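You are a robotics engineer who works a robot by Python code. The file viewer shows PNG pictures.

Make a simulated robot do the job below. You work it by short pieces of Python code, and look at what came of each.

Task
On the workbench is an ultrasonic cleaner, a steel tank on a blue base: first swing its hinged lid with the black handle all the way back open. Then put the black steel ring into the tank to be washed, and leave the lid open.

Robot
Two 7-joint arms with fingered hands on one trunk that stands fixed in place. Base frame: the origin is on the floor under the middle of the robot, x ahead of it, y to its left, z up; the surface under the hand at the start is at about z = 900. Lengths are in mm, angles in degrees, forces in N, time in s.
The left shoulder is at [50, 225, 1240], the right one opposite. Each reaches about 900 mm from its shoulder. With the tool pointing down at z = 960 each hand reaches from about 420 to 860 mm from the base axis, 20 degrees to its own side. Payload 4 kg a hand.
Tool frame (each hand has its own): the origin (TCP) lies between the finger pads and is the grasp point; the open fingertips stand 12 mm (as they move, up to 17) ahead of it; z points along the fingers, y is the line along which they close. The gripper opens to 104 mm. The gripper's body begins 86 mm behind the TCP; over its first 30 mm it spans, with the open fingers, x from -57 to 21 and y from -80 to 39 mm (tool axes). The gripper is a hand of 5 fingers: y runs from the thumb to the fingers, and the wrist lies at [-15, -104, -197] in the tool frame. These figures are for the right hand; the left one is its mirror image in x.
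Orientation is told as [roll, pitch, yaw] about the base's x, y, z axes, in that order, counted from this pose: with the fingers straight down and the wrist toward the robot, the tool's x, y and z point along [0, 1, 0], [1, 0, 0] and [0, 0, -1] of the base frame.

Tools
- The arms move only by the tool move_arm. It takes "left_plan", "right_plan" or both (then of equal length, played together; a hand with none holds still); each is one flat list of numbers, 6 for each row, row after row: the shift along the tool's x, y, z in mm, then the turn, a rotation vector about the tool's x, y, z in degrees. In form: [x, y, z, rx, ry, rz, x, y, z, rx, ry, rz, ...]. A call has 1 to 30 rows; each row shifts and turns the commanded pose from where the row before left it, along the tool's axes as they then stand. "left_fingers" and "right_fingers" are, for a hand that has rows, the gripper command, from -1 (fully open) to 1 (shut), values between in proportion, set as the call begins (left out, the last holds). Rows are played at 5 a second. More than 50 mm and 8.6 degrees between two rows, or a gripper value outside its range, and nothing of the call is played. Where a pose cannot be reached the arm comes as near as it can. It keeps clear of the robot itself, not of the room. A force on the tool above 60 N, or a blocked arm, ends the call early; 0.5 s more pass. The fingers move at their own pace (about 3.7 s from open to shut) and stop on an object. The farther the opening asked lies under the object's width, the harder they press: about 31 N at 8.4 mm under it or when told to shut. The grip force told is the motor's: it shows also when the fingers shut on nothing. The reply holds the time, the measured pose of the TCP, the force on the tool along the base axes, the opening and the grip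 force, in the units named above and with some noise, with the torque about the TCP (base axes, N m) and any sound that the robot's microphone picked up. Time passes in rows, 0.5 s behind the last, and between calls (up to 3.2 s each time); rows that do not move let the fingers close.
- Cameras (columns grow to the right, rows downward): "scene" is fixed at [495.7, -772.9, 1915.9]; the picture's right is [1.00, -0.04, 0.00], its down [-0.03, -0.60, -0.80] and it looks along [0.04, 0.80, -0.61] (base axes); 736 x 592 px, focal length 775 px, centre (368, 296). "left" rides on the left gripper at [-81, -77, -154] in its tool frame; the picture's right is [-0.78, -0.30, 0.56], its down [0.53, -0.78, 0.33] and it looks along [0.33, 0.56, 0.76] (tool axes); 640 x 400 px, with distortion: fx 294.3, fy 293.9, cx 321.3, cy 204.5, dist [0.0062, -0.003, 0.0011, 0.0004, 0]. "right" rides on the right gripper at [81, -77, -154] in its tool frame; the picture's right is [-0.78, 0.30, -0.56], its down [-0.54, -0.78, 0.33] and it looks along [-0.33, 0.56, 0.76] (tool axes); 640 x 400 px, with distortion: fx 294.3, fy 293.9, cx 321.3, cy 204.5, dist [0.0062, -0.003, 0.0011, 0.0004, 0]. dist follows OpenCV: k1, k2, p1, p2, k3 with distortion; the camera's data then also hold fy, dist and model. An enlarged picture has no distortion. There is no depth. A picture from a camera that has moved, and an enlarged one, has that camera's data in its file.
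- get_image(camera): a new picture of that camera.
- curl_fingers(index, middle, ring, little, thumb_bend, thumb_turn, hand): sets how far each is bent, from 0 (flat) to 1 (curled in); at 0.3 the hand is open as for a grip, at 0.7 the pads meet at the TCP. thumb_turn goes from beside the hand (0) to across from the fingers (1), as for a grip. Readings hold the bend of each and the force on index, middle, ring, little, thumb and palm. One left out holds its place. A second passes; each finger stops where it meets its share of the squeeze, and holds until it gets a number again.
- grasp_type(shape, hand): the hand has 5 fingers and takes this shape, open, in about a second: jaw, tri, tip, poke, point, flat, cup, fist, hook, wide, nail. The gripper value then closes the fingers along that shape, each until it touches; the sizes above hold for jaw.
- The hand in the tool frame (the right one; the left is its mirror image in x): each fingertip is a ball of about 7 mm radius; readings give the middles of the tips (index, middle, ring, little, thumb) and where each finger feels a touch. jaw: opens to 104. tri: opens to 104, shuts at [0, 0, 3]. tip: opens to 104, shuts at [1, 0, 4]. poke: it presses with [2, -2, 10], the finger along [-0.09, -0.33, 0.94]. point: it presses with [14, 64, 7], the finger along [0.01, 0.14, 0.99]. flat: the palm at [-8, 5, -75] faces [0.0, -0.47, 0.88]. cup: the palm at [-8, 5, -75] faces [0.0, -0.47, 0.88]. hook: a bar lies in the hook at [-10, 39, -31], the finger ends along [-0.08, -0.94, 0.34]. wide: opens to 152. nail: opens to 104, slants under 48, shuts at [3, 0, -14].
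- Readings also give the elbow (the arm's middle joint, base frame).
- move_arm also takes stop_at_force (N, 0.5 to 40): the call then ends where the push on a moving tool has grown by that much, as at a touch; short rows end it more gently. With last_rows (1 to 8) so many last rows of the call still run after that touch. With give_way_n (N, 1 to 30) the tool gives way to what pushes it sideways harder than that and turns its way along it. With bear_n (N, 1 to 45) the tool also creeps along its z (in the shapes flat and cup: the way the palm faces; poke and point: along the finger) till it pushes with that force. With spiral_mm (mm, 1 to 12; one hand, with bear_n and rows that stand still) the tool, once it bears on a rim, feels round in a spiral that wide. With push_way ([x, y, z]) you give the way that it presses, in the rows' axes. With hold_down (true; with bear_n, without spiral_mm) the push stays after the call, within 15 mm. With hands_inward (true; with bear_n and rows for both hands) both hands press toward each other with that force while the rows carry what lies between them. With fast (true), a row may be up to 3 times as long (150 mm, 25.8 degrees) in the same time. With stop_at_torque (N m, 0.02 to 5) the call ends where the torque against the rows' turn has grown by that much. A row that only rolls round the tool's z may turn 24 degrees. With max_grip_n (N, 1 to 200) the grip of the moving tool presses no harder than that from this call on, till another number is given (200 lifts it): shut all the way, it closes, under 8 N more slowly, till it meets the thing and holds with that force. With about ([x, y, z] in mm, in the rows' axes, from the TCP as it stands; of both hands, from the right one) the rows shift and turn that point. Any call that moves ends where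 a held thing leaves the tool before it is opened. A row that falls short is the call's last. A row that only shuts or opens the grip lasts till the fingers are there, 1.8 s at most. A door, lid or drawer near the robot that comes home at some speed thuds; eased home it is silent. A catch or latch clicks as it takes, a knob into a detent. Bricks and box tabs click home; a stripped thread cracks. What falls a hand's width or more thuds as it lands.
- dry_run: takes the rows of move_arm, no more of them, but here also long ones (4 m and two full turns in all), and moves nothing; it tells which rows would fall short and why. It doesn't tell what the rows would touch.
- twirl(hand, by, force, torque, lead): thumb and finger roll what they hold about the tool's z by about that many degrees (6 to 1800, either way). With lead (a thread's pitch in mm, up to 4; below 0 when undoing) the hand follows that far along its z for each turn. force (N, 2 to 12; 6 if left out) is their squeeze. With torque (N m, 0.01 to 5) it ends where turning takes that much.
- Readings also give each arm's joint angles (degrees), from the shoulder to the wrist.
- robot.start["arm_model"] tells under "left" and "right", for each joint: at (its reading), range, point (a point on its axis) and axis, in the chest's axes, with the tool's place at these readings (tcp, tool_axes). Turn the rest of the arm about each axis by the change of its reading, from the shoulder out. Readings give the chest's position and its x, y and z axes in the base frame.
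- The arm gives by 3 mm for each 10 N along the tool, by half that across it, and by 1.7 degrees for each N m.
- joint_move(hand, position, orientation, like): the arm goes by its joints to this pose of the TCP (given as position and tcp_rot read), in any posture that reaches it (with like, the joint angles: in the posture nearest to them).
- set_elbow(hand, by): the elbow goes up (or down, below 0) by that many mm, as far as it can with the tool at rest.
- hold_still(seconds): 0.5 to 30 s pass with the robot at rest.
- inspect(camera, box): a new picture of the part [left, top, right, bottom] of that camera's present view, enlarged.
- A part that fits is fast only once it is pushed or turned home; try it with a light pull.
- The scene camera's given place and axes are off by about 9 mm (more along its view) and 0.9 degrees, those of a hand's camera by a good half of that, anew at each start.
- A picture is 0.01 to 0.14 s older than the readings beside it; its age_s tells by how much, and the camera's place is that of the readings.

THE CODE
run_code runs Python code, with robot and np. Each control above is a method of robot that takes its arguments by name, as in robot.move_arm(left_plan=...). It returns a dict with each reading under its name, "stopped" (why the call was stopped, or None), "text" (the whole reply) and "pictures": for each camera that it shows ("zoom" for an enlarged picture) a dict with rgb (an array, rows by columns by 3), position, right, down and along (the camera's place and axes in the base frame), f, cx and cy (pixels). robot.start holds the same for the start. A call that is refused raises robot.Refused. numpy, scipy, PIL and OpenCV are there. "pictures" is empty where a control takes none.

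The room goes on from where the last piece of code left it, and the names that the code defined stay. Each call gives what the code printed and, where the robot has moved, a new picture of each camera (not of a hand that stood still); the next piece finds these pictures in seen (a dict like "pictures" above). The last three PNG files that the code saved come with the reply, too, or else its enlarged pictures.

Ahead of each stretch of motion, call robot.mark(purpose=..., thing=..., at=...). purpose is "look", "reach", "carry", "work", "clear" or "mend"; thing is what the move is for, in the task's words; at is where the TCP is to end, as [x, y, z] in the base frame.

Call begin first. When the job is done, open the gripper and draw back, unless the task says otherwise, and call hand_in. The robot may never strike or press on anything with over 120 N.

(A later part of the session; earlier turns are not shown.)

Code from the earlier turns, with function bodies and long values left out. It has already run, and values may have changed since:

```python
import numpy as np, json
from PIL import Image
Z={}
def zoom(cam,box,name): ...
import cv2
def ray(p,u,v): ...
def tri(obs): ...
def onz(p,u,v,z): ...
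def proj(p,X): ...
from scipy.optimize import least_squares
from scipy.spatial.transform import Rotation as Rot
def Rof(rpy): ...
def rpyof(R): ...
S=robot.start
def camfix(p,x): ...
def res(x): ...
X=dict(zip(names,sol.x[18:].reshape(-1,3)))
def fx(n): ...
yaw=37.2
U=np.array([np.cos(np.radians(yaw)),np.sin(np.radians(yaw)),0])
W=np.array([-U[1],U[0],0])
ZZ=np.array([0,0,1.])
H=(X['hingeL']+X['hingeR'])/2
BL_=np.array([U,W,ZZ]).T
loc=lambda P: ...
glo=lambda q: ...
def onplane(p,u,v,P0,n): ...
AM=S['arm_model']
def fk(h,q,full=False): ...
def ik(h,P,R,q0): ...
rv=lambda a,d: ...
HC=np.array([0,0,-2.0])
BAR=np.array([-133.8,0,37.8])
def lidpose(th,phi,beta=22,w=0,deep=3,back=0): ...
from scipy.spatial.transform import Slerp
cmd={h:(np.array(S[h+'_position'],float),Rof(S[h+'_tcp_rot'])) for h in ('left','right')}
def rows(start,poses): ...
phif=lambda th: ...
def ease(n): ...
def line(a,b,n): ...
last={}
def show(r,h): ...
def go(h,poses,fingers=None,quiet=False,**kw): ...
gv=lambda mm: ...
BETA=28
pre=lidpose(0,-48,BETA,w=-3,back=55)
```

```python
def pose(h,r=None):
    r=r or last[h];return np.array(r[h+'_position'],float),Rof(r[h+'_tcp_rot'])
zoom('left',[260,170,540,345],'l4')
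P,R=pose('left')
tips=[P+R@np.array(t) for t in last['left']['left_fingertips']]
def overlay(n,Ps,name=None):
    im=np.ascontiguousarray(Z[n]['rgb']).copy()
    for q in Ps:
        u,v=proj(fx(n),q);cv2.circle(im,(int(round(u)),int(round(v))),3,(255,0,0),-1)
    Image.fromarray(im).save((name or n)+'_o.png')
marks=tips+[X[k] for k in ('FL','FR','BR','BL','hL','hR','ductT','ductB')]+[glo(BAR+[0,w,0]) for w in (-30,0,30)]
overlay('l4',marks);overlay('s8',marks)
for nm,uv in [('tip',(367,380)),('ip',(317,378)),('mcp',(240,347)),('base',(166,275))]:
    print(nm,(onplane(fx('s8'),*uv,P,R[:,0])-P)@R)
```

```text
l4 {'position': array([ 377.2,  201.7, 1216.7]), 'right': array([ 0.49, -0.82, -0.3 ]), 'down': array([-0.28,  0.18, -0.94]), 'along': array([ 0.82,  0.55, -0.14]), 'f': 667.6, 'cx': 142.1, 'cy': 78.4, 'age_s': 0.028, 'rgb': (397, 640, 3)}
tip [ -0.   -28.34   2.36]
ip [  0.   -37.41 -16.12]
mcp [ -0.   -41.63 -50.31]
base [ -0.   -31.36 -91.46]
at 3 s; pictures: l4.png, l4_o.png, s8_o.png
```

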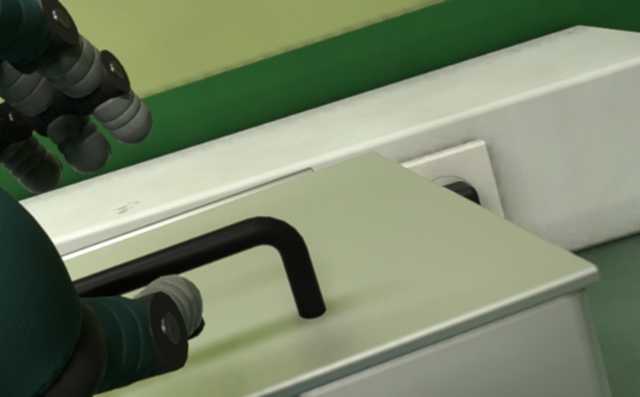

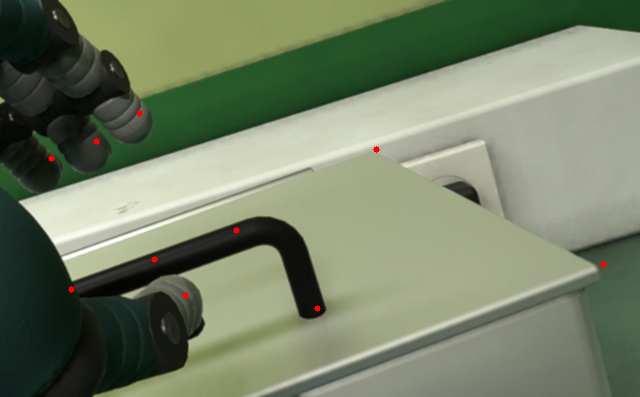

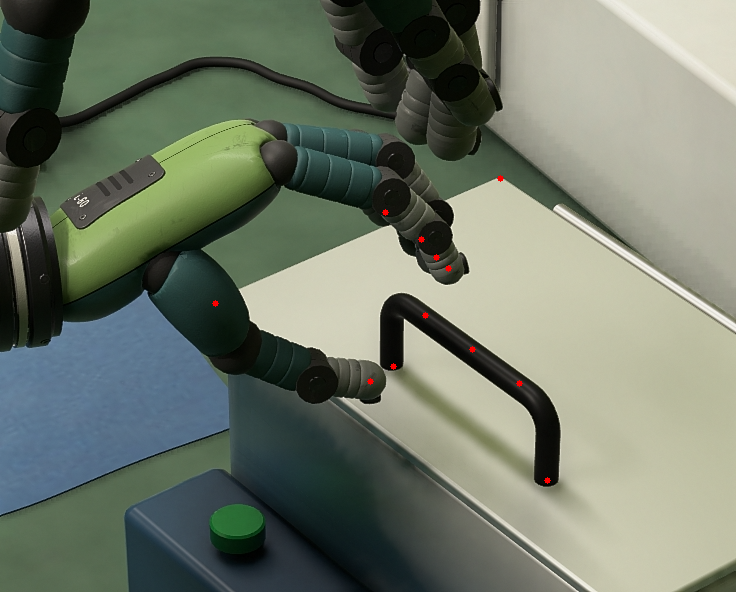

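```python
TH=np.array([[0,-12,3],[0,-26.5,-12.5],[0,-39,-48],[0,-31,-91]]);TR=[7.5,9.5,10.5,15]
def thumbclear(P,R,th,TH=TH):
    best=1e9
    for i in range(3):
        for s in np.linspace(0,1,12):
            c=P+R@(TH[i]*(1-s)+TH[i+1]*s);rad=TR[i]*(1-s)+TR[i+1]*s
            q=BL_.T@(rv(W,-th)@(c-glo(HC)))+HC
            du=max(-165.5-q[0],0,q[0]+4);dz=max(q[2],-4-q[2],0)
            best=min(best,np.hypot(du,dz)-rad)
    return best
def lidpose2(th,phi,beta,psi,w=-3,deep=3):
    P,R=lidpose(th,phi,beta,w,deep);return P,R@rv([0,0,1],psi)
for beta in (20,28,36,45):
  for psi in (-30,-15,0,15,30):
    bt=None
    for th in range(95,125):
        for phi in range(0,50):
            P,R=lidpose2(th,phi,beta,psi)
            if thumbclear(P,R,th)>0:
                if np.linalg.norm(P+R@[15,-104,-197]-[50,225,1240])<672: bt=(th,phi)
                break
    print(beta,psi,bt)
```

```text
20 -30 (102, 14)
20 -15 (101, 19)
20 0 (101, 22)
20 15 (101, 22)
20 30 (103, 21)
28 -30 (103, 15)
28 -15 (103, 21)
28 0 (102, 24)
28 15 (103, 26)
28 30 (104, 25)
36 -30 (106, 18)
36 -15 (104, 23)
36 0 (104, 28)
36 15 (104, 30)
36 30 (105, 29)
45 -30 (107, 20)
45 -15 (106, 27)
45 0 (106, 32)
45 15 (106, 36)
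45 30 (108, 35)
at 3 s; pictures: none, as the robot has not moved
```

```python
LP=lambda th,phi,**k:lidpose(th,phi,BETA,w=-3,deep=2,**k)
g=LP(0,-48)
r=go('left',line(cmd['left'],g,5),fingers=gv(30),quiet=True)
print(r['stopped'],r['left_ft_force'],r['left_finger forces'])
if not r['stopped'] and max(r['left_finger forces'])<2:
    r=go('left',[g]*5,fingers=1,max_grip_n=14)
zoom('scene',[300,220,420,316],'s9');zoom('left',[220,150,460,300],'l5');zoom('right',[30,30,190,150],'r6')
```

```text
None [0.5, -0.4, 0.2] [0.0, 0.0, 0.0, 0.0, 0.0, 0.0]
clock: 6.7
left_position: [554.9, 336.3, 1120.2]
left_tcp_rot: [-28.1, -47.7, 37.3]
left_ft_force: [1.5, 1.1, -0.9]
left_mean force: [0.46, 0.21, -0.1]
left_ft_torque: [-0.04, 0.0, -0.05]
left_width: 2.5
left_finger_force: 14.5
left_shape: jaw
left_bend: [0.68, 0.71, 0.71, 0.71, 0.68, 1.0]
left_finger forces: [8.1, 1.7, 0.0, 1.3, 11.8, 0.0]
left_fingertips: [[-7.5, 9.8, 3.7], [11.0, 5.0, 3.1], [26.7, 2.2, 0.2], [43.2, 3.8, -11.8], [-0.6, -9.7, 1.6]]
left_touch: [[-6.6, 4.9, 3.1], [8.6, 2.7, -1.6], -, [42.3, 4.3, -19.9], [-1.8, -4.2, 0.8]]
left_joint angles: [-47.0, 118.2, 20.6, 133.1, -12.5, -78.0, 143.4]
left_elbow: [188.5, 532.0, 1342.8]
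left joints allow a turn about the tool's z of: [140.0, -50.0]
s9 {'position': array([ 495.7, -772.9, 1915.9]), 'right': array([ 1.  , -0.04,  0.  ]), 'down': array([-0.03, -0.6 , -0.8 ]), 'along': array([ 0.04,  0.8 , -0.61]), 'f': 4752.6, 'cx': 417.1, 'cy': 467.7, 'age_s': 0.062, 'rgb': (592, 736, 3)}
l5 {'position': array([ 410.3,  226.4, 1180.7]), 'right': array([ 0.49, -0.82, -0.3 ]), 'down': array([-0.29,  0.18, -0.94]), 'along': array([ 0.82,  0.55, -0.15]), 'f': 778.1, 'cx': 270.8, 'cy': 144.3, 'age_s': 0.043, 'rgb': (397, 640, 3)}
r6 {'position': array([ 357.4,   38.1, 1587.5]), 'right': array([ 0.61, -0.56,  0.56]), 'down': array([-0.45, -0.83, -0.33]), 'along': array([ 0.65, -0.05, -0.76]), 'f': 969.9, 'cx': 1016.1, 'cy': 576.7, 'age_s': 0.048, 'rgb': (397, 640, 3)}
at 7 s; pictures: scene, left, s9.png, l5.png, r6.png
```

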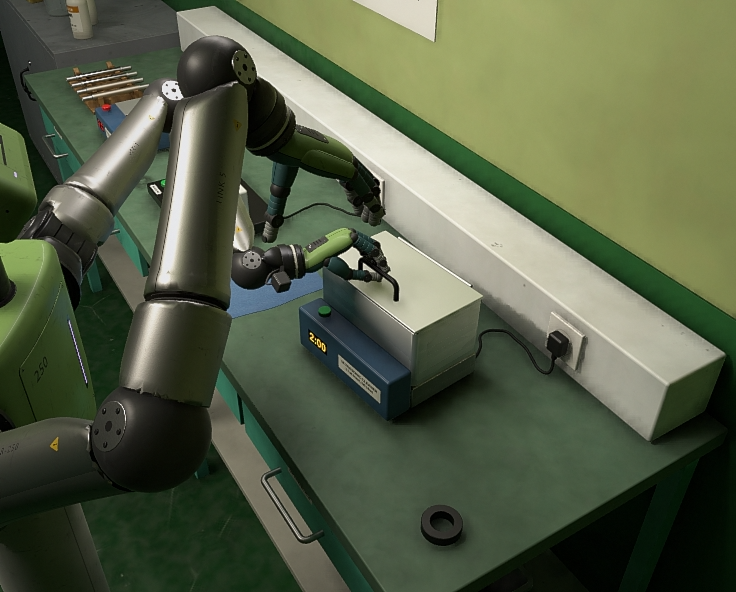

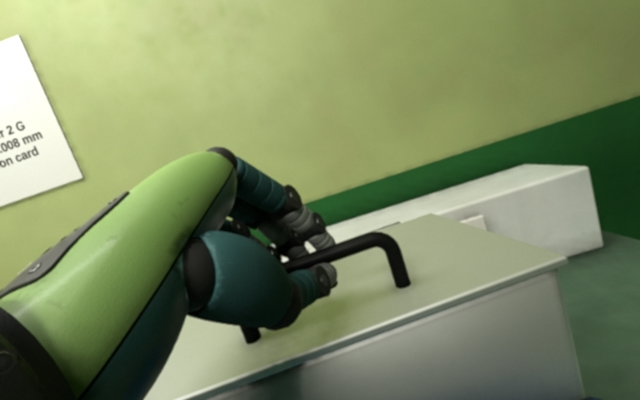

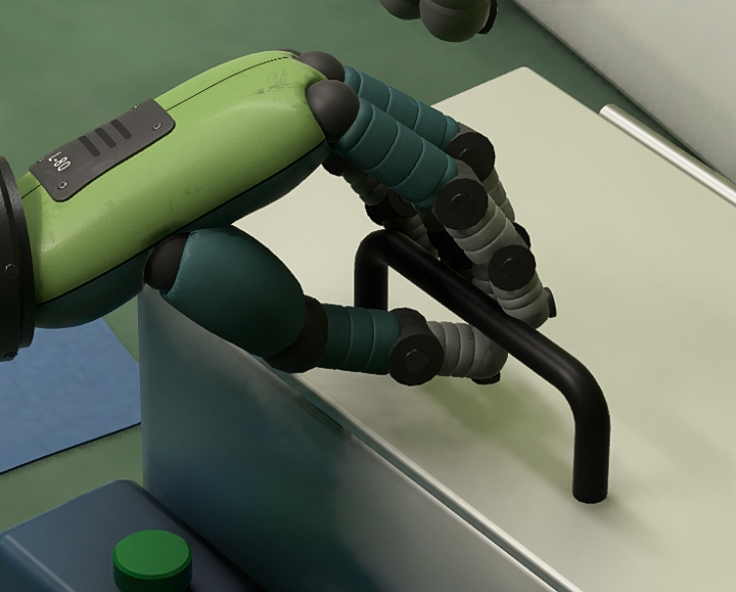

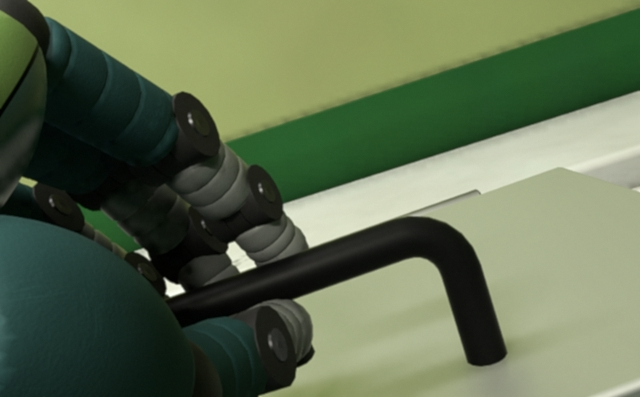

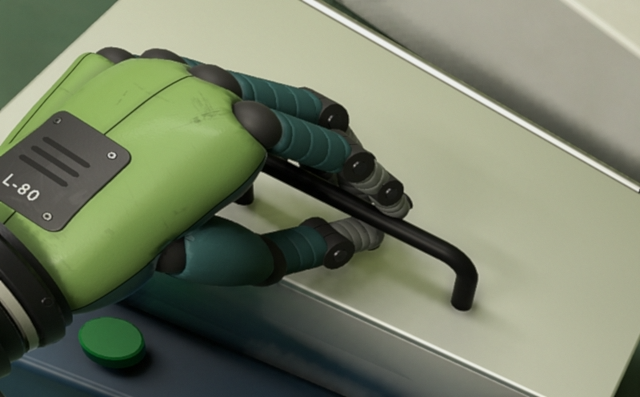

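```python
P,R=pose('left')
TH2=np.array([(onplane(fx('s9'),*uv,P,R[:,0])-P)@R for uv in [(483,350),(414,347),(297,334),(176,268)]]);print(TH2)
for th,phi in [(88,6),(88,9),(100,20),(103,23),(105,23)]:
    p,r_=LP(th,phi);print(th,phi,thumbclear(p,r_,th,TH2),np.linalg.norm(p+r_@[15,-104,-197]-[50,225,1240]))
robot.mark(purpose='work',thing='hinged lid with the black handle',at=list(map(float,LP(103,23)[0])))
poses=[LP(88*s,-48+57*s) for s in ease(18)]
r=go('left',poses)
print(poses[-1][0],rpyof(poses[-1][1]))
zoom('scene',[310,110,560,370],'s10');zoom('left',[220,150,460,300],'l6');zoom('right',[0,0,280,190],'r7')
```

```text
[[  0.   -10.5    2.68]
 [ -0.   -19.73 -16.07]
 [  0.   -33.23 -48.75]
 [  0.   -34.02 -90.27]]
88 6 3.945501236501956 581.2914672929945
88 9 6.1198506914047925 591.1826027663898
100 20 5.435006232659493 651.2652479085383
103 23 5.435006232659488 666.6539970479702
105 23 3.9455012365021283 670.0991691230845
clock: 10.8
left_position: [687.3, 433.6, 1213.9]
left_tcp_rot: [-28.0, 9.2, 36.9]
left_ft_force: [-0.9, -3.4, -6.2]
left_ft_torque: [0.01, 0.06, -0.03]
left_width: 1.1
left_finger_force: 14.3
left_shape: jaw
left_bend: [0.69, 0.71, 0.71, 0.71, 0.7, 1.0]
left_finger forces: [9.5, 1.6, 0.0, 0.1, 10.6, 0.1]
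left_fingertips: [[-3.8, 9.2, 3.8], [10.7, 3.2, 1.3], [27.0, 0.6, 0.0], [42.2, 4.5, -11.5], [0.0, -6.8, 1.9]]
left_touch: [[-4.6, 5.0, 0.8], [8.4, 3.5, -2.7], -, -, [-0.9, -3.1, -2.6]]
left_joint angles: [-43.8, 132.5, 34.0, 66.8, 122.0, -48.8, 52.5]
left_elbow: [228.2, 476.4, 1406.0]
left joints allow a turn about the tool's z of: [70.0, -50.0]
[ 687.84  435.87 1215.59] [-28.    9.   37.2]
s10 {'position': array([ 495.7, -772.9, 1915.9]), 'right': array([ 1.  , -0.04,  0.  ]), 'down': array([-0.03, -0.6 , -0.8 ]), 'along': array([ 0.04,  0.8 , -0.61]), 'f': 1764.3, 'cx': 215.4, 'cy': 423.5, 'age_s': 0.117, 'rgb': (592, 736, 3)}
l6 {'position': array([ 648.8,  405.8, 1399.2]), 'right': array([ 0.32, -0.94, -0.08]), 'down': array([-0.87, -0.26, -0.42]), 'along': array([ 0.37,  0.2 , -0.91]), 'f': 778.1, 'cx': 270.8, 'cy': 144.3, 'age_s': 0.032, 'rgb': (397, 640, 3)}
r7 {'position': array([ 357.3,   37.7, 1587.5]), 'right': array([ 0.61, -0.56,  0.56]), 'down': array([-0.45, -0.83, -0.33]), 'along': array([ 0.65, -0.05, -0.76]), 'f': 611.6, 'cx': 693.0, 'cy': 426.9, 'age_s': 0.037, 'rgb': (397, 640, 3)}
at 11 s; pictures: scene, left, s10.png, l6.png, r7.png
```

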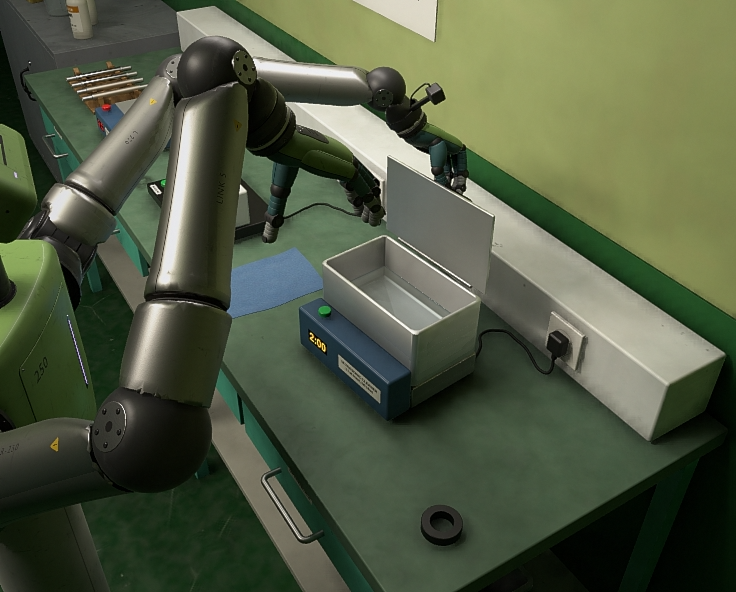

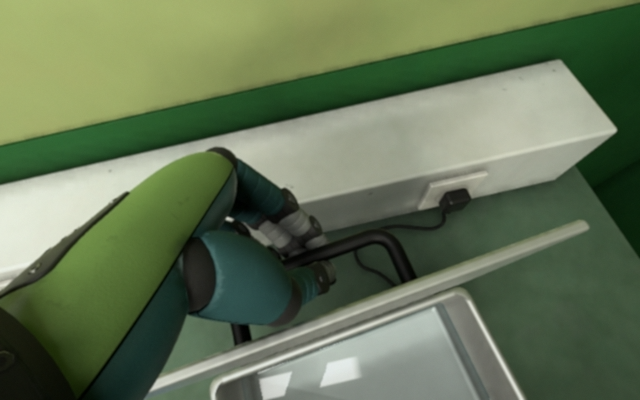

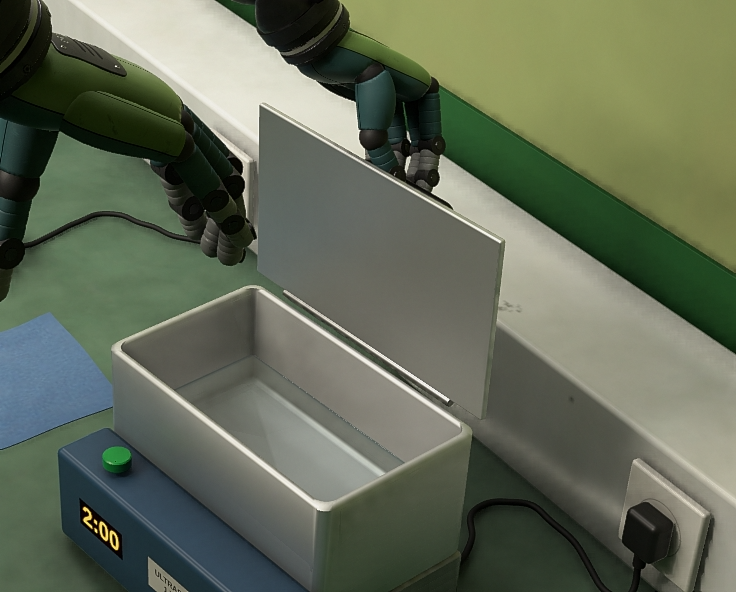

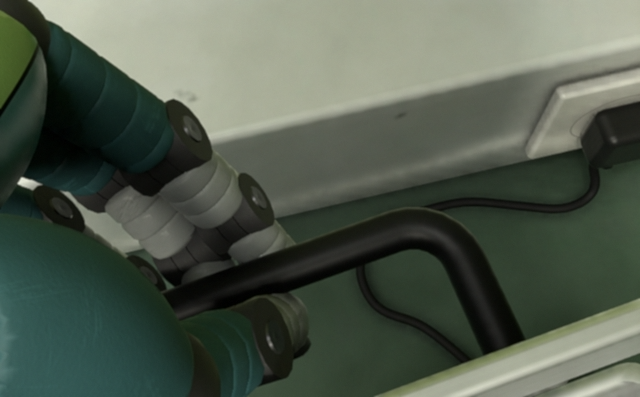

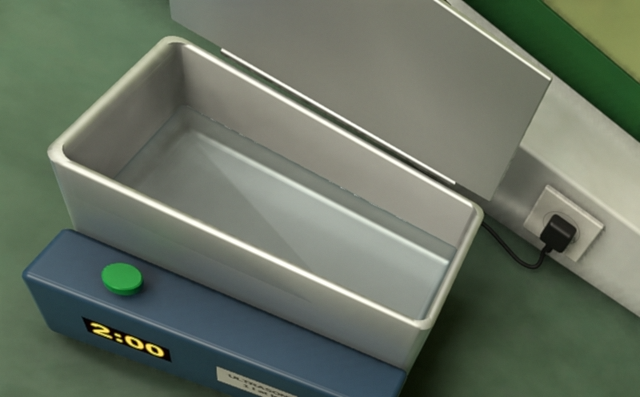

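```python
def lidangle(n,uv,w):
    q=loc(onplane(fx(n),*uv,glo([0,w,0]),W))-HC
    return np.degrees(np.arctan2(q[2],-q[0])),np.hypot(q[0],q[2])
print(lidangle('s10',(503,240),-134.5),lidangle('s10',(262,103),135.8))
def LP2(th,phi,dr=1.5):
    p,r_=lidpose(th,phi,BETA,w=-3.5,deep=2);d=p-glo(HC+[0,-3.5,0]);return p-dr*d/np.linalg.norm(d),r_
poses=[LP2(t,9+(t-88)*13/20) for t in np.linspace(90,108,10)]
print(robot.dry_run(left_plan=rows(cmd['left'],poses))['text'])
r=go('left',poses,stop_at_force=6)
print(np.array(r['left_ft_force'])@BL_,loc(r['left_position']))
zoom('scene',[370,130,550,310],'s11');zoom('left',[180,180,500,380],'l7')
```

```text
(np.float64(89.05571351202147), np.float64(168.2279385795135)) (np.float64(89.24140680169702), np.float64(167.0322184789305))
every row is in reach
left fingertips at the last pose, as now bent (base frame): [[731.0, 462.0, 1190.0], [717.0, 468.0, 1188.0], [704.0, 478.0, 1183.0], [696.0, 495.0, 1185.0], [716.0, 456.0, 1196.0]]
clock: 12.8
left_position: [707.8, 449.8, 1203.5]
left_tcp_rot: [-27.9, 17.9, 37.1]
left_ft_force: [-3.8, -2.2, -5.0]
left_ft_torque: [-0.02, 0.03, 0.06]
left_width: 0.0
left_finger_force: 13.7
left_shape: jaw
left_bend: [0.7, 0.72, 0.71, 0.71, 0.7, 1.0]
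left_finger forces: [8.5, 0.0, 0.0, 0.0, 11.7, 0.0]
left_fingertips: [[-5.7, 7.0, 4.2], [9.8, 0.9, 2.0], [27.0, 0.6, 0.0], [42.2, 4.5, -11.5], [-0.3, -6.4, 3.3]]
left_touch: [[-9.1, 3.7, 0.5], -, -, -, [-0.8, -5.3, -3.2]]
left_joint angles: [-55.7, 137.5, 41.3, 46.6, 132.9, -61.0, 41.7]
left_elbow: [277.5, 455.0, 1379.0]
left joints allow a turn about the tool's z of: [50.0, -20.0]
stopped in row 8 (left hand): the force on the tool changed by as much as was asked; the commanded pose now lies on the row's line, as far along as the tool got
[-4.36  0.55 -5.  ] [ 59.12  -3.97 119.04]
s11 {'position': array([ 495.7, -772.9, 1915.9]), 'right': array([ 1.  , -0.04,  0.  ]), 'down': array([-0.03, -0.6 , -0.8 ]), 'along': array([ 0.04,  0.8 , -0.61]), 'f': 2548.5, 'cx': 65.4, 'cy': 546.0, 'age_s': 0.067, 'rgb': (592, 736, 3)}
l7 {'position': array([ 692.2,  438.3, 1393.9]), 'right': array([ 0.31, -0.95, -0.03]), 'down': array([-0.91, -0.29, -0.28]), 'along': array([ 0.26,  0.12, -0.96]), 'f': 584.8, 'cx': 283.1, 'cy': 48.8, 'age_s': 0.048, 'rgb': (397, 640, 3)}
at 13 s; pictures: scene, left, s11.png, l7.png
```

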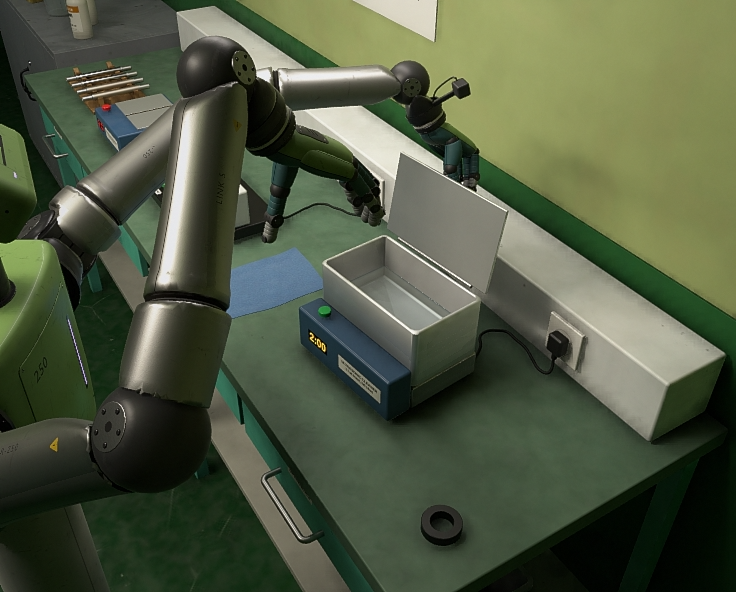

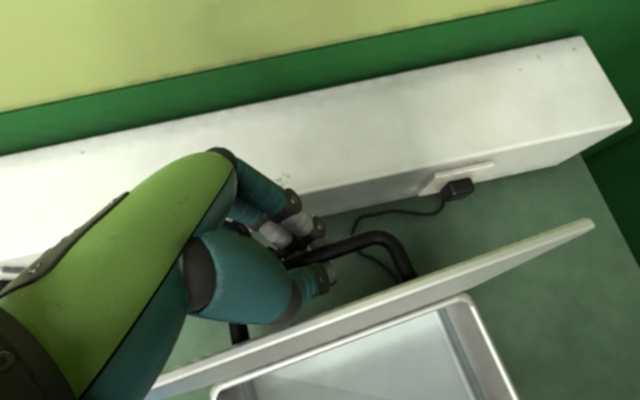

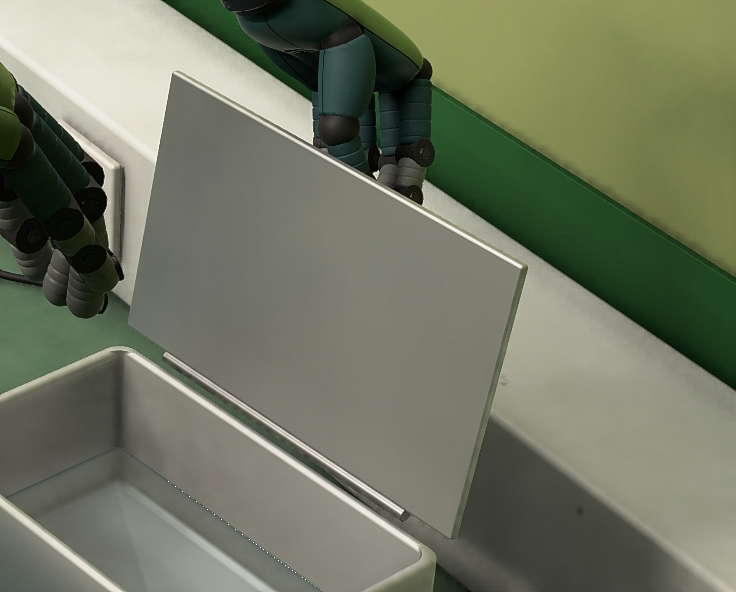

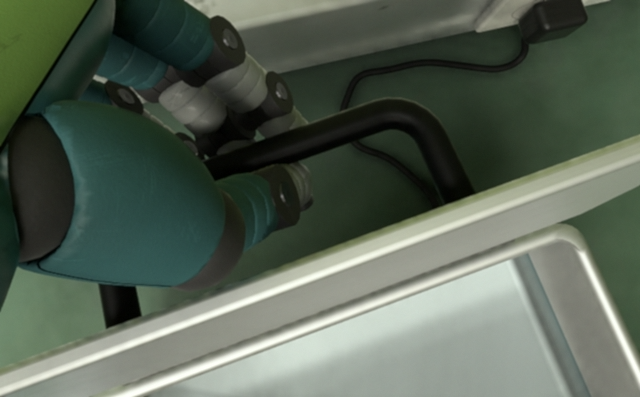

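```python
print(lidangle('s11',(526,266),-134.5),lidangle('s11',(176,71),135.8))
q=loc(cmd['left'][0])-HC;rad=np.array([q[0],0,q[2]]);rad/=np.linalg.norm(rad);tan=np.array([rad[2],0,-rad[0]])
P,R=cmd['left']
poses=[(P+BL_@(tan*d-rad*d*0.4),R) for d in (1.2,2.5,2.5,2.5)]
r=go('left',poses)
F=np.array(r.get('left_mean force',r['left_ft_force']))@BL_;print('tan',F@tan,'rad',F@rad)
zoom('scene',[370,130,550,310],'s12')
```

```text
(np.float64(100.53316666846759), np.float64(167.25226144931528)) (np.float64(100.38403125658068), np.float64(167.18288341117176))
clock: 13.7
left_position: [708.5, 450.3, 1204.2]
left_tcp_rot: [-27.9, 17.9, 37.0]
left_ft_force: [-4.9, -4.2, -3.9]
left_mean force: [-5.34, -4.73, -3.81]
left_ft_torque: [0.04, 0.04, 0.1]
left_width: 0.0
left_finger_force: 14.2
left_shape: jaw
left_bend: [0.7, 0.72, 0.71, 0.71, 0.7, 1.0]
left_finger forces: [7.9, 0.1, 0.0, 0.1, 13.4, 0.1]
left_fingertips: [[-6.4, 5.6, 3.7], [9.8, 0.9, 2.0], [27.0, 0.6, 0.0], [42.2, 4.5, -11.5], [-0.3, -7.6, 2.9]]
left_touch: [[-7.2, 2.2, 0.6], -, -, -, [-0.2, -4.9, -3.7]]
left_joint angles: [-56.1, 137.7, 41.5, 45.8, 133.2, -61.4, 41.3]
left_elbow: [281.1, 450.5, 1375.4]
left joints allow a turn about the tool's z of: [50.0, -30.0]
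tan -4.7195340254067375 rad -6.545230952286052
s12 {'position': array([ 495.7, -772.9, 1915.9]), 'right': array([ 1.  , -0.04,  0.  ]), 'down': array([-0.03, -0.6 , -0.8 ]), 'along': array([ 0.04,  0.8 , -0.61]), 'f': 2548.5, 'cx': 65.4, 'cy': 546.0, 'age_s': 0.071, 'rgb': (592, 736, 3)}
at 14 s; pictures: scene, s12.png
```

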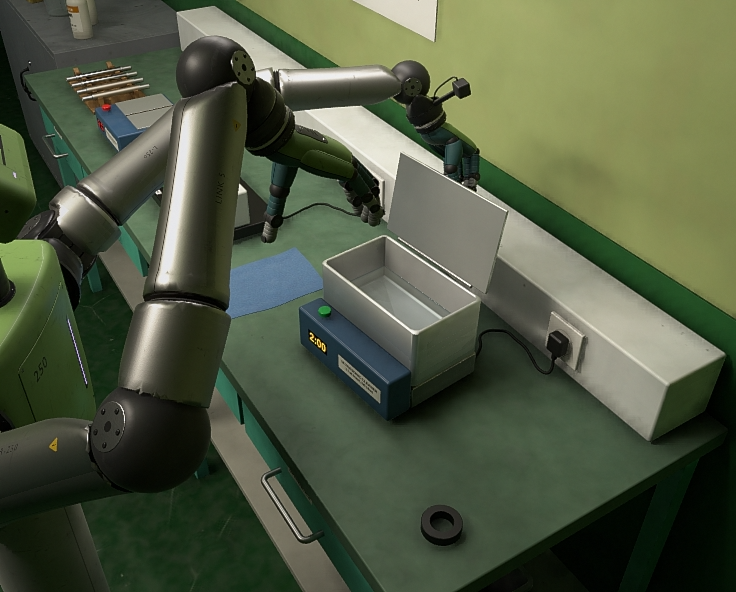

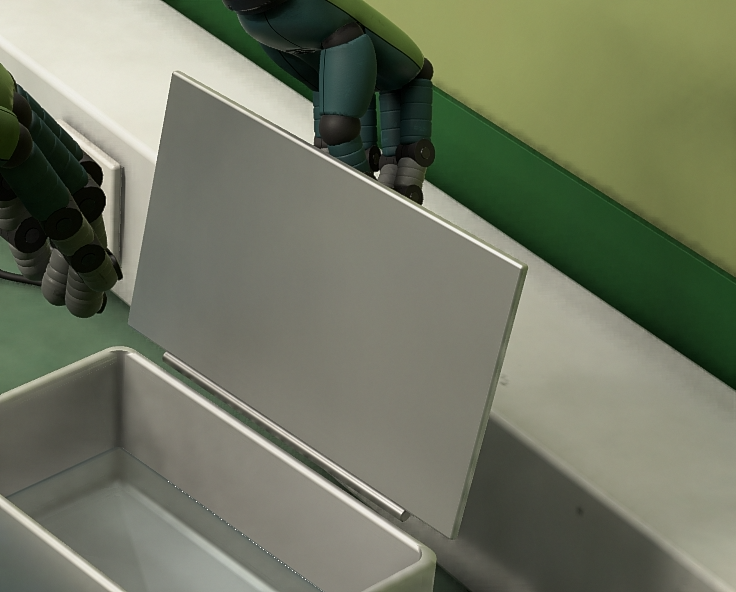

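```python
print(np.abs(Z['s12']['rgb'][250:290,505:545].astype(float)-Z['s11']['rgb'][250:290,505:545]).mean())
zoom('scene',[315,220,490,360],'s13');zoom('right',[0,0,230,180],'r8');zoom('left',[180,250,560,400],'l8')
```

```text
1.0097916666666666
s13 {'position': array([ 495.7, -772.9, 1915.9]), 'right': array([ 1.  , -0.04,  0.  ]), 'down': array([-0.03, -0.6 , -0.8 ]), 'along': array([ 0.04,  0.8 , -0.61]), 'f': 3258.9, 'cx': 222.9, 'cy': 321.2, 'age_s': 0.071, 'rgb': (592, 736, 3)}
r8 {'position': array([ 356.8,   37.4, 1587.7]), 'right': array([ 0.61, -0.56,  0.56]), 'down': array([-0.45, -0.83, -0.33]), 'along': array([ 0.65, -0.05, -0.76]), 'f': 645.8, 'cx': 731.7, 'cy': 450.7, 'age_s': 0.024, 'rgb': (397, 640, 3)}
l8 {'position': array([ 692.9,  438.6, 1393.5]), 'right': array([ 0.31, -0.95, -0.03]), 'down': array([-0.91, -0.29, -0.28]), 'along': array([ 0.26,  0.11, -0.96]), 'f': 497.1, 'cx': 238.4, 'cy': 47.4, 'age_s': 0.019, 'rgb': (397, 640, 3)}
at 14 s; pictures: s13.png, r8.png, l8.png
```

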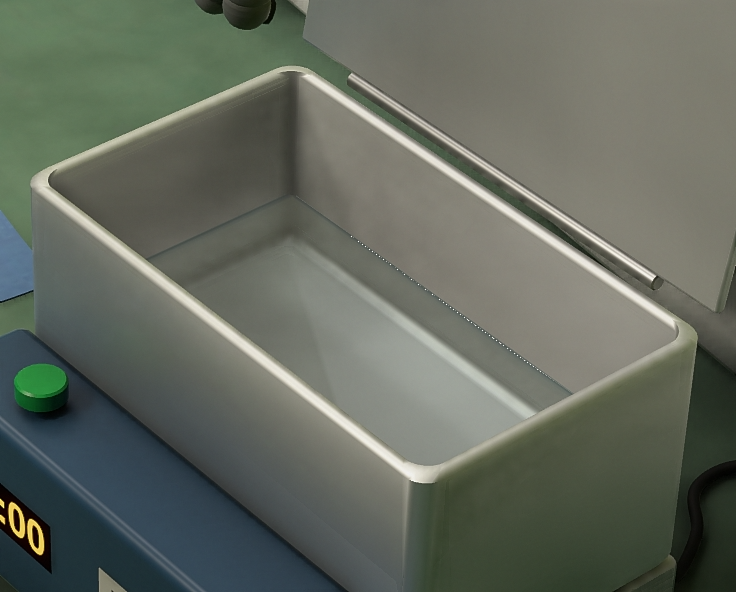

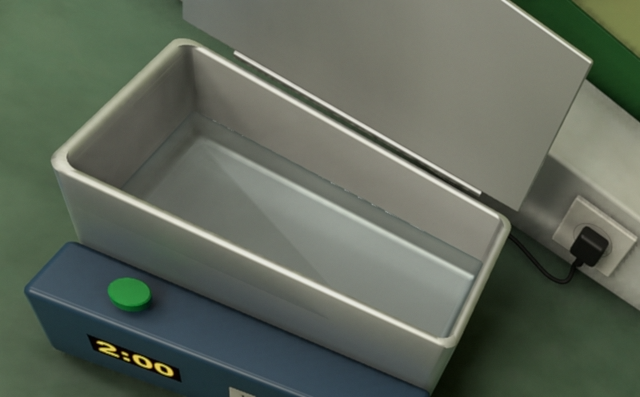

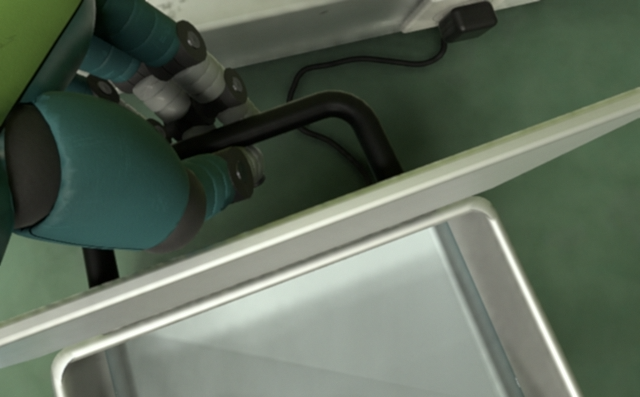

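```python
p=fx('s13');zr=H[2]-6
for uv in [(150,140),(250,93),(400,145),(600,280),(600,374),(500,432),(300,375),(120,238)]:
    print('rim inner',uv,loc(onz(p,*uv,zr)))
print('water',loc(tri([(p,294,195),(fx('r8'),196,112)])[0]),'floor',loc(tri([(p,290,246),(fx('r8'),199,140)])[0]))
for uv in [(294,195),(450,305),(400,310),(400,325)]:
    print(uv,loc(onplane(p,*uv,glo([-15,0,0]),U)))
print('tank outer bottom',loc(onplane(fx('s1'),500,433,glo([0,-131,0]),W)))
RING=np.array([637.8,-39.4,905.])
Rg=Rof([0,0,yaw-90])
P,R=cmd['left']
out1=(P+BL_@np.array([8,0,30]),lidpose(100,20,BETA)[1])
out2=(P+BL_@np.array([10,0,85]),lidpose(100,10,BETA)[1])
over=(glo([-110,-130,170]),Rof([-12,0,0]))
test=[out1,out2,over,(RING+[0,0,90],Rg),(RING,Rg),(RING+[0,0,230],Rg),(glo([-85,-20,50]),Rg),(glo([-85,-20,-120]),Rg)]
print(robot.dry_run(left_plan=rows(cmd['left'],test))['text'])
q=np.array(last['left']['left_joint angles']);a=cmd['left']
for t in test:
    for s in line(a,t,8): q,e=ik('left',*s,q)
    a=t;print(q.round(),round(e,1),loc(fk('left',q,True)[2][3]).round())
```

```text
rim inner (150, 140) [-100.96  123.78   -6.  ]
rim inner (250, 93) [-40.61 125.74  -6.  ]
rim inner (400, 145) [-13.78  50.65  -6.  ]
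rim inner (600, 280) [-13.66 -79.6   -6.  ]
rim inner (600, 374) [ -59.15 -126.6    -6.  ]
rim inner (500, 432) [-117.52 -128.85   -6.  ]
rim inner (300, 375) [-157.52  -50.35   -6.  ]
rim inner (120, 238) [-157.72   71.99   -6.  ]
water [-11.89 125.68 -76.59] floor [ -16.92  122.28 -103.23]
(294, 195) [-15.   122.04 -73.18]
(450, 305) [-15.    10.09 -72.59]
(400, 310) [-15.    43.39 -95.49]
(400, 325) [ -15.     42.83 -104.05]
tank outer bottom [ -83.21 -131.   -136.99]
left hand would fall short: row 4, 5, 6, 7 (row 4: joint 1, 2 at its end (1 is at the shoulder); short by 173.0 mm and 24.0 degrees; another posture of the arm reaches the last pose)
left fingertips at the last pose, as now bent (base frame): [[601.0, 341.0, 963.0], [611.0, 355.0, 965.0], [624.0, 365.0, 967.0], [638.0, 372.0, 979.0], [598.0, 356.0, 964.0]]
[-60. 143.  44.  32. 137. -70.  37.] 0.0 [-276.  221.  287.]
[-51. 141.  41.  41. 131. -63.  40.] 0.0 [-293.  246.  321.]
[-40. 141.  43.  82. 119. -49.  33.] 0.0 [-323.  265.  363.]
[-66. 147.  51. 102.  79. -12.  31.] 110.1 [-270.  186.  267.]
[-66. 147.  43. 105.  40.  -7.  68.] 154.0 [-269.  188.  264.]
[-66. 147.  68.  96. 100. -28.  11.] 73.1 [-272.  185.  272.]
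[-66. 121.  69.  78. 125. -63. -41.] 0.0 [-281.  338.  228.]
[-66. 129.  36.  78. 154. -37. -67.] 0.0 [-269.  297.  233.]
at 14 s; pictures: scene
```

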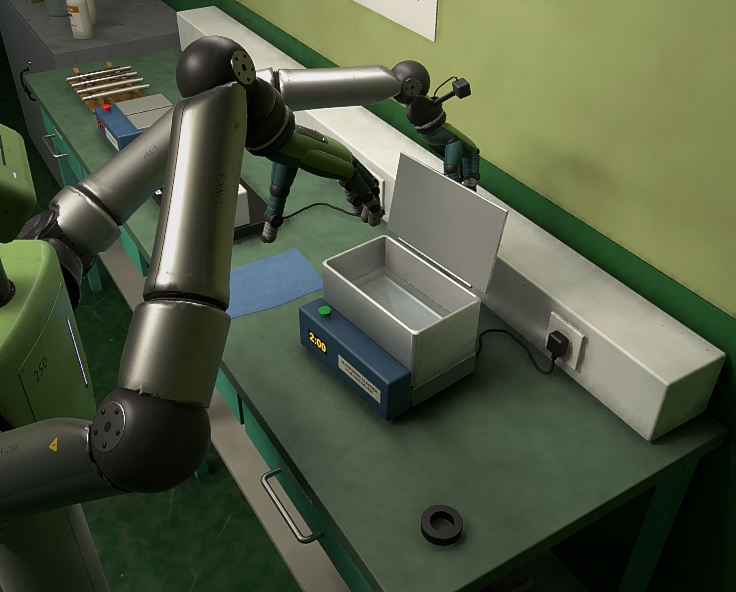

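```python
HP=np.array([[0,-60,2,9],[0,60,3,9],[43,57,-19,9],[27,60,0,9],[0,25,-85,22],[40,20,-85,22],[15,-40,-115,40],[15,-104,-197,48],[-81,-77,-154,28]])
def boxd(q,lo,hi): return np.linalg.norm(np.maximum(np.maximum(np.array(lo)-q,q-np.array(hi)),0))
pr,rr,PR=fk('right',S['right_joint angles'],True)
RS=[(pr+rr@(h[:3]*[-1,1,1]),h[3]) for h in HP]+[(PR[3]*(1-s)+PR[5]*s,55) for s in np.linspace(0,1,5)]
def spheres(q):
    p,r_,PP=fk('left',q,True)
    return p,[(p+r_@h[:3],h[3]) for h in HP]+[(PP[3]*(1-s)+PP[5]*s,55) for s in np.linspace(0,.85,6)]
def clear(q):
    p,sp=spheres(q);a=b=1e9
    for c,rad in sp:
        l=loc(c);a=min(a,boxd(l,[-165,-135,-190],[-4,135,0])-rad,boxd(l,[-3,-136,0],[32,136,165])-rad,boxd(l,[-225,-135,-190],[-160,135,-70])-rad,c[2]-900-rad)
        b=min(b,min(np.linalg.norm(c-c2)-rad-r2 for c2,r2 in RS))
    return p,a,b
def follow(q,a,ts):
    for t in ts:
        for s in line(a,t,6): q,e=ik('left',*s,q)
        a=t
    return q,e
qn=np.array(last['left']['left_joint angles'])
starts={'out2':[out1,out2],
 'b1':[out1,out2,(glo([-40,0,215]),lidpose(0,-10,20)[1])],
 'b2':[out1,out2,(glo([-40,0,215]),lidpose(0,-10,20)[1]),(glo([-130,0,190]),lidpose(0,-20,20)[1])]}
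ends=[]
for hz in (110,200):
  for seed in ([40,0,-30,70,30,-50,20],[70,20,-70,70,70,-50,10],[100,30,-110,70,120,-40,0]):
    q,e=ik('left',RING+[0,0,hz],Rg,np.array(seed,float));print(hz,q.round(),round(e,1),fk('left',q,True)[2][3].round());ends.append(q)
for k,ts in starts.items():
    q0,e=follow(qn,cmd['left'],ts);print(k,q0.round(),e)
    for q1 in ends:
        o=[clear(q0+(q1-q0)*s) for s in np.linspace(0,1,25)]
        ps=np.array([x[0] for x in o]);d=ps[-1]-ps[0];d/=np.linalg.norm(d)
        dev=np.linalg.norm((ps-ps[0])-np.outer((ps-ps[0])@d,d),axis=1).max()
        print('   dev',round(dev),'len',round(np.linalg.norm(np.diff(ps,axis=0),axis=1).sum()),'room',round(min(x[1] for x in o)),'right',round(min(x[2] for x in o)),'mid',ps[8].round(),ps[16].round())
```

```text
110 [ 58.   4. -39.  75.  47. -82. -10.] 0.0 [ 355.  239. 1068.]
110 [ 77.  17. -73.  75.  73. -62.   2.] 0.0 [ 383.  309. 1168.]
110 [ 103.   15. -116.   75.  107.  -35.    2.] 0.0 [ 386.  298. 1307.]
200 [ 67.   3. -36.  74.  49. -90.  -8.] 0.0 [ 378.  229. 1116.]
200 [ 84.  16. -70.  74.  78. -69.   3.] 0.0 [ 391.  304. 1213.]
200 [ 110.   16. -111.   74.  113.  -44.    0.] 0.0 [ 375.  302. 1348.]
out2 [-51. 141.  41.  41. 131. -63.  40.] 0.00019353130786801059
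   dev 543 len 1589 room -145 right 173 mid [ 422.  772. 1087.] [502. 474. 803.]
   dev 497 len 1539 room -95 right 172 mid [ 442.  777. 1114.] [558. 459. 850.]
   dev 471 len 1536 room -72 right 150 mid [ 452.  785. 1102.] [628. 367. 881.]
   dev 506 len 1564 room -92 right 91 mid [ 425.  763. 1104.] [532. 458. 857.]
   dev 453 len 1505 room -40 right 91 mid [ 447.  767. 1135.] [582. 446. 911.]
   dev 423 len 1500 room -40 right 78 mid [ 458.  774. 1130.] [646. 365. 952.]
b1 [-19. 137.  21.  93.  96. -45.  77.] 0.000745836544784928
   dev 360 len 1151 room -47 right 173 mid [ 527.  625. 1126.] [604. 393. 916.]
   dev 331 len 1107 room -40 right 172 mid [ 529.  616. 1127.] [622. 352. 945.]
   dev 307 len 1065 room -40 right 150 mid [ 537.  593. 1103.] [642. 241. 967.]
   dev 325 len 1128 room -40 right 91 mid [ 527.  622. 1148.] [621. 384. 973.]
   dev 294 len 1078 room -26 right 91 mid [ 530.  611. 1151.] [ 635.  345. 1006.]
   dev 272 len 1039 room -29 right 78 mid [ 538.  589. 1131.] [ 652.  246. 1033.]
b2 [ -7. 136.  15. 119.  69. -48. 108.] 0.0004593118005774771
   dev 283 len 981 room -40 right 173 mid [ 544.  545. 1170.] [626. 365. 975.]
   dev 258 len 927 room -40 right 172 mid [ 539.  529. 1153.] [629. 311. 990.]
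   dev 230 len 860 room -40 right 150 mid [ 538.  490. 1119.] [ 624.  192. 1000.]
   dev 251 len 963 room -22 right 91 mid [ 542.  547. 1193.] [ 638.  361. 1032.]
   dev 226 len 904 room -22 right 91 mid [ 538.  528. 1176.] [ 638.  308. 1048.]
   dev 205 len 842 room -18 right 78 mid [ 538.  492. 1145.] [ 632.  199. 1060.]
at 14 s; pictures: none, as the robot has not moved
```

```python
from scipy.optimize import minimize
rg=np.array(AM['left']['range'])
hover=(RING+[0,0,90],Rg)
ang=lambda A,B:np.degrees(np.linalg.norm(Rot.from_matrix(A@B.T).as_rotvec()))
def plan(q0):
    def cost(q1):
        o=[fk('left',q0+(q1-q0)*s) for s in np.linspace(0,1,9)]
        ps=np.array([x[0] for x in o])
        L=np.linalg.norm(np.diff(ps,axis=0),axis=1).sum()+np.linalg.norm(ps[-1]-(RING+[0,30,190]))
        A=sum(ang(o[i][1],o[i+1][1]) for i in range(8))+ang(o[-1][1],Rg)
        return L+2*A+0.2*np.sum(np.maximum(1190-ps[:,2],0)**2)+max(q1[1]-45,0)**2+0.2*np.linalg.norm(q1-q0)
    s=minimize(cost,[60,40,-50,100,60,-60,40],bounds=[(a+8,b-8) for a,b in rg],method='L-BFGS-B')
    return s.x,s.fun
starts['b3']=[out1,out2,(glo([-30,-5,215]),lidpose(0,-3,20)[1]),(glo([-150,-20,190]),Rof([-10,-12,15]))]
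starts['b4']=[out1,out2,(glo([-30,-5,215]),lidpose(0,-3,20)[1]),(glo([-150,0,200]),Rof([-15,-22,5]))]
starts['b5']=[out1,out2,(glo([-30,-5,215]),lidpose(0,-3,20)[1]),(glo([-190,0,190]),Rof([-10,-10,0]))]
PL={}
for k in ('b1','b2','b3','b4','b5'):
    q0,e=follow(qn,cmd['left'],starts[k]);q1,c=plan(q0);PL[k]=(q0,q1)
    o=[clear(q0+(q1-q0)*s) for s in np.linspace(0,1,25)]
    print(k,q0.round(),q1.round(),round(c+np.linalg.norm(starts[k][-1][0]-out2[0])+2*ang(starts[k][-1][1],out2[1])),'room',round(min(x[1] for x in o)),'right',round(min(x[2] for x in o)))
    for s in np.linspace(0,1,5):
        p,r_=fk('left',q0+(q1-q0)*s);print('    ',p.round(),rpyof(r_).round())
```

```text
b1 [-19. 137.  21.  93.  96. -45.  77.] [  7.  46.  30. 127.  67. -60.  23.] 1040 room -9 right 251
     [ 626.  393. 1299.] [-20. -10.  37.]
     [ 574.  431. 1257.] [-23.  -9.  28.]
     [ 537.  428. 1219.] [-26. -15.  19.]
     [ 515.  398. 1199.] [-29. -25.  11.]
     [ 501.  356. 1201.] [-31. -39.   8.]
b2 [ -7. 136.  15. 119.  69. -48. 108.] [  8.  46.  23. 133.  52. -53.  32.] 998 room 52 right 183
     [ 555.  339. 1274.] [-20. -20.  37.]
     [ 535.  355. 1255.] [-23. -20.  27.]
     [ 523.  355. 1237.] [-26. -26.  19.]
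     [ 516.  344. 1225.] [-29. -35.  13.]
     [ 513.  326. 1221.] [-32. -46.  12.]
b3 [-10. 133.  22. 112.  93. -45.  68.] [  7.  46.  25. 134.  66. -58.  18.] 1028 room 53 right 175
     [ 551.  311. 1274.] [-10. -12.  15.]
     [ 523.  342. 1248.] [-14. -15.   8.]
     [ 503.  347. 1221.] [-17. -22.   1.]
     [ 492.  330. 1203.] [-19. -32.  -4.]
     [ 485.  300. 1199.] [-21. -43.  -6.]
b4 [ -3. 117.  19. 116.  87. -37.  56.] [ 18.  46.  17. 132.  63. -68.  21.] 972 room 63 right 235
     [ 539.  327. 1284.] [-15. -22.   5.]
     [ 518.  348. 1257.] [-16. -24.   2.]
     [ 506.  345. 1230.] [-17. -28.  -1.]
     [ 500.  321. 1212.] [-17. -33.  -5.]
     [ 497.  284. 1206.] [-17. -39.  -9.]
b5 [ -6. 121.  26. 115. 102. -49.  45.] [ 14.  46.  23. 134.  72. -70.  15.] 1029 room 60 right 212
     [ 507.  302. 1274.] [-10. -10.   0.]
     [ 485.  331. 1249.] [-12. -14.  -4.]
     [ 472.  333. 1222.] [-14. -20.  -9.]
     [ 468.  313. 1202.] [-15. -28. -13.]
     [ 467.  277. 1198.] [-15. -37. -16.]
at 14 s; pictures: none, as the robot has not moved
```

```python
import itertools
top=(glo([-25,-5,215]),lidpose(0,-3,20)[1])
tail=[(RING+[0,30,220],Rg),(RING,Rg),(RING+[0,0,230],Rg),(glo([-85,-20,50]),Rg),(glo([-85,-20,-100]),Rg)]
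for u_,w_,pit,yw in itertools.product((-150,-200),(-30,20),(-25,-5),(0,-30,-53)):
    wp=(glo([u_,w_,190]),Rof([-10,pit,yw]))
    t=robot.dry_run(left_plan=rows(cmd['left'],[out1,out2,top,wp]+tail))['text'].split('\n')[0]
    q0,e=follow(qn,cmd['left'],[out1,out2,top,wp])
    print(u_,w_,pit,yw,q0.round(),t[:110])
```

```text
-150 -30 -25 0 [ -8. 122.  20. 117.  78. -32.  62.] left hand would fall short: row 5, 6, 7, 8 (row 5: joint 1, 2 at its end (1 is at the shoulder); short by 70.0
-150 -30 -25 -30 [-32. 109.  48. 101. 128. -40. -12.] left hand would fall short: row 5, 6, 7, 8 (row 5: joint 1, 2 at its end (1 is at the shoulder); short by 72.0
-150 -30 -25 -53 [-50. 113.  63.  84. 153. -60. -45.] left hand would fall short: row 5, 6, 7, 8 (row 5: joint 1, 2 at its end (1 is at the shoulder); short by 75.0
-150 -30 -5 0 [-20. 127.  33. 102. 110. -50.  38.] left hand would fall short: row 5, 6, 7, 8 (row 5: joint 1, 2 at its end (1 is at the shoulder); short by 82.0
-150 -30 -5 -30 [-35. 121.  49.  89. 131. -59.  -7.] left hand would fall short: row 5, 6, 7, 8 (row 5: joint 1, 2 at its end (1 is at the shoulder); short by 87.0
-150 -30 -5 -53 [-46. 125.  59.  76. 144. -73. -35.] left hand would fall short: row 5, 6, 7, 8 (row 5: joint 1, 2 at its end (1 is at the shoulder); short by 93.0
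-150 20 -25 0 [  3. 111.  14. 119.  83. -38.  49.] left hand would fall short: row 5, 6, 7, 8 (row 5: joint 1, 2 at its end (1 is at the shoulder); short by 69.0
-150 20 -25 -30 [-23. 102.  42. 102. 128. -46. -15.] left hand would fall short: row 5, 6, 7, 8 (row 5: joint 1, 2 at its end (1 is at the shoulder); short by 72.0
-150 20 -25 -53 [-42. 108.  56.  85. 153. -64. -47.] left hand would fall short: row 5, 6, 7, 8 (row 5: joint 1, 2 at its end (1 is at the shoulder); short by 74.0
-150 20 -5 0 [-12. 120.  29. 104. 109. -54.  33.] left hand would fall short: row 5, 6, 7, 8 (row 5: joint 1, 2 at its end (1 is at the shoulder); short by 80.0
-150 20 -5 -30 [-28. 115.  45.  92. 130. -63. -10.] left hand would fall short: row 5, 6, 7, 8 (row 5: joint 1, 2 at its end (1 is at the shoulder); short by 84.0
-150 20 -5 -53 [-41. 119.  55.  79. 143. -76. -37.] left hand would fall short: row 5, 6, 7, 8 (row 5: joint 1, 2 at its end (1 is at the shoulder); short by 88.0
-200 -30 -25 0 [ -3. 122.  20. 125.  74. -36.  70.] left hand would fall short: row 5, 6, 7, 8 (row 5: joint 1, 2 at its end (1 is at the shoulder); short by 67.0
-200 -30 -25 -30 [-22. 106.  41. 111. 121. -39.  -1.] left hand would fall short: row 5, 6, 7, 8 (row 5: joint 1, 2 at its end (1 is at the shoulder); short by 69.0
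-200 -30 -25 -53 [-42. 109.  58.  96. 149. -55. -39.] left hand would fall short: row 5, 6, 7, 8 (row 5: joint 1, 2 at its end (1 is at the shoulder); short by 72.0
-200 -30 -5 0 [-13. 127.  31. 111. 108. -50.  46.] left hand would fall short: row 5, 6, 7, 8 (row 5: joint 1, 2 at its end (1 is at the shoulder); short by 79.0
-200 -30 -5 -30 [-28. 119.  46. 100. 128. -57.   1.] left hand would fall short: row 5, 6, 7, 8 (row 5: joint 1, 2 at its end (1 is at the shoulder); short by 82.0
-200 -30 -5 -53 [-40. 121.  56.  89. 142. -69. -28.] left hand would fall short: row 5, 6, 7, 8 (row 5: joint 1, 2 at its end (1 is at the shoulder); short by 87.0
-200 20 -25 0 [ 12. 111.  10. 127.  80. -42.  57.] left hand would fall short: row 5, 6, 7, 8 (row 5: joint 1, 2 at its end (1 is at the shoulder); short by 67.0
-200 20 -25 -30 [-11.  97.  35. 112. 120. -48.  -4.] left hand would fall short: row 5, 6, 7, 8 (row 5: joint 1, 2 at its end (1 is at the shoulder); short by 69.0
-200 20 -25 -53 [-33. 103.  51.  97. 149. -60. -40.] left hand would fall short: row 5, 6, 7, 8 (row 5: joint 1, 2 at its end (1 is at the shoulder); short by 71.0
-200 20 -5 0 [ -5. 119.  26. 114. 107. -56.  41.] left hand would fall short: row 5, 6, 7, 8 (row 5: joint 1, 2 at its end (1 is at the shoulder); short by 76.0
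-200 20 -5 -30 [-20. 112.  42. 102. 127. -62.  -2.] left hand would fall short: row 5, 6, 7, 8 (row 5: joint 1, 2 at its end (1 is at the shoulder); short by 80.0
-200 20 -5 -53 [-34. 115.  52.  91. 141. -73. -30.] left hand would fall short: row 5, 6, 7, 8 (row 5: joint 1, 2 at its end (1 is at the shoulder); short by 83.0
at 14 s; pictures: scene
```

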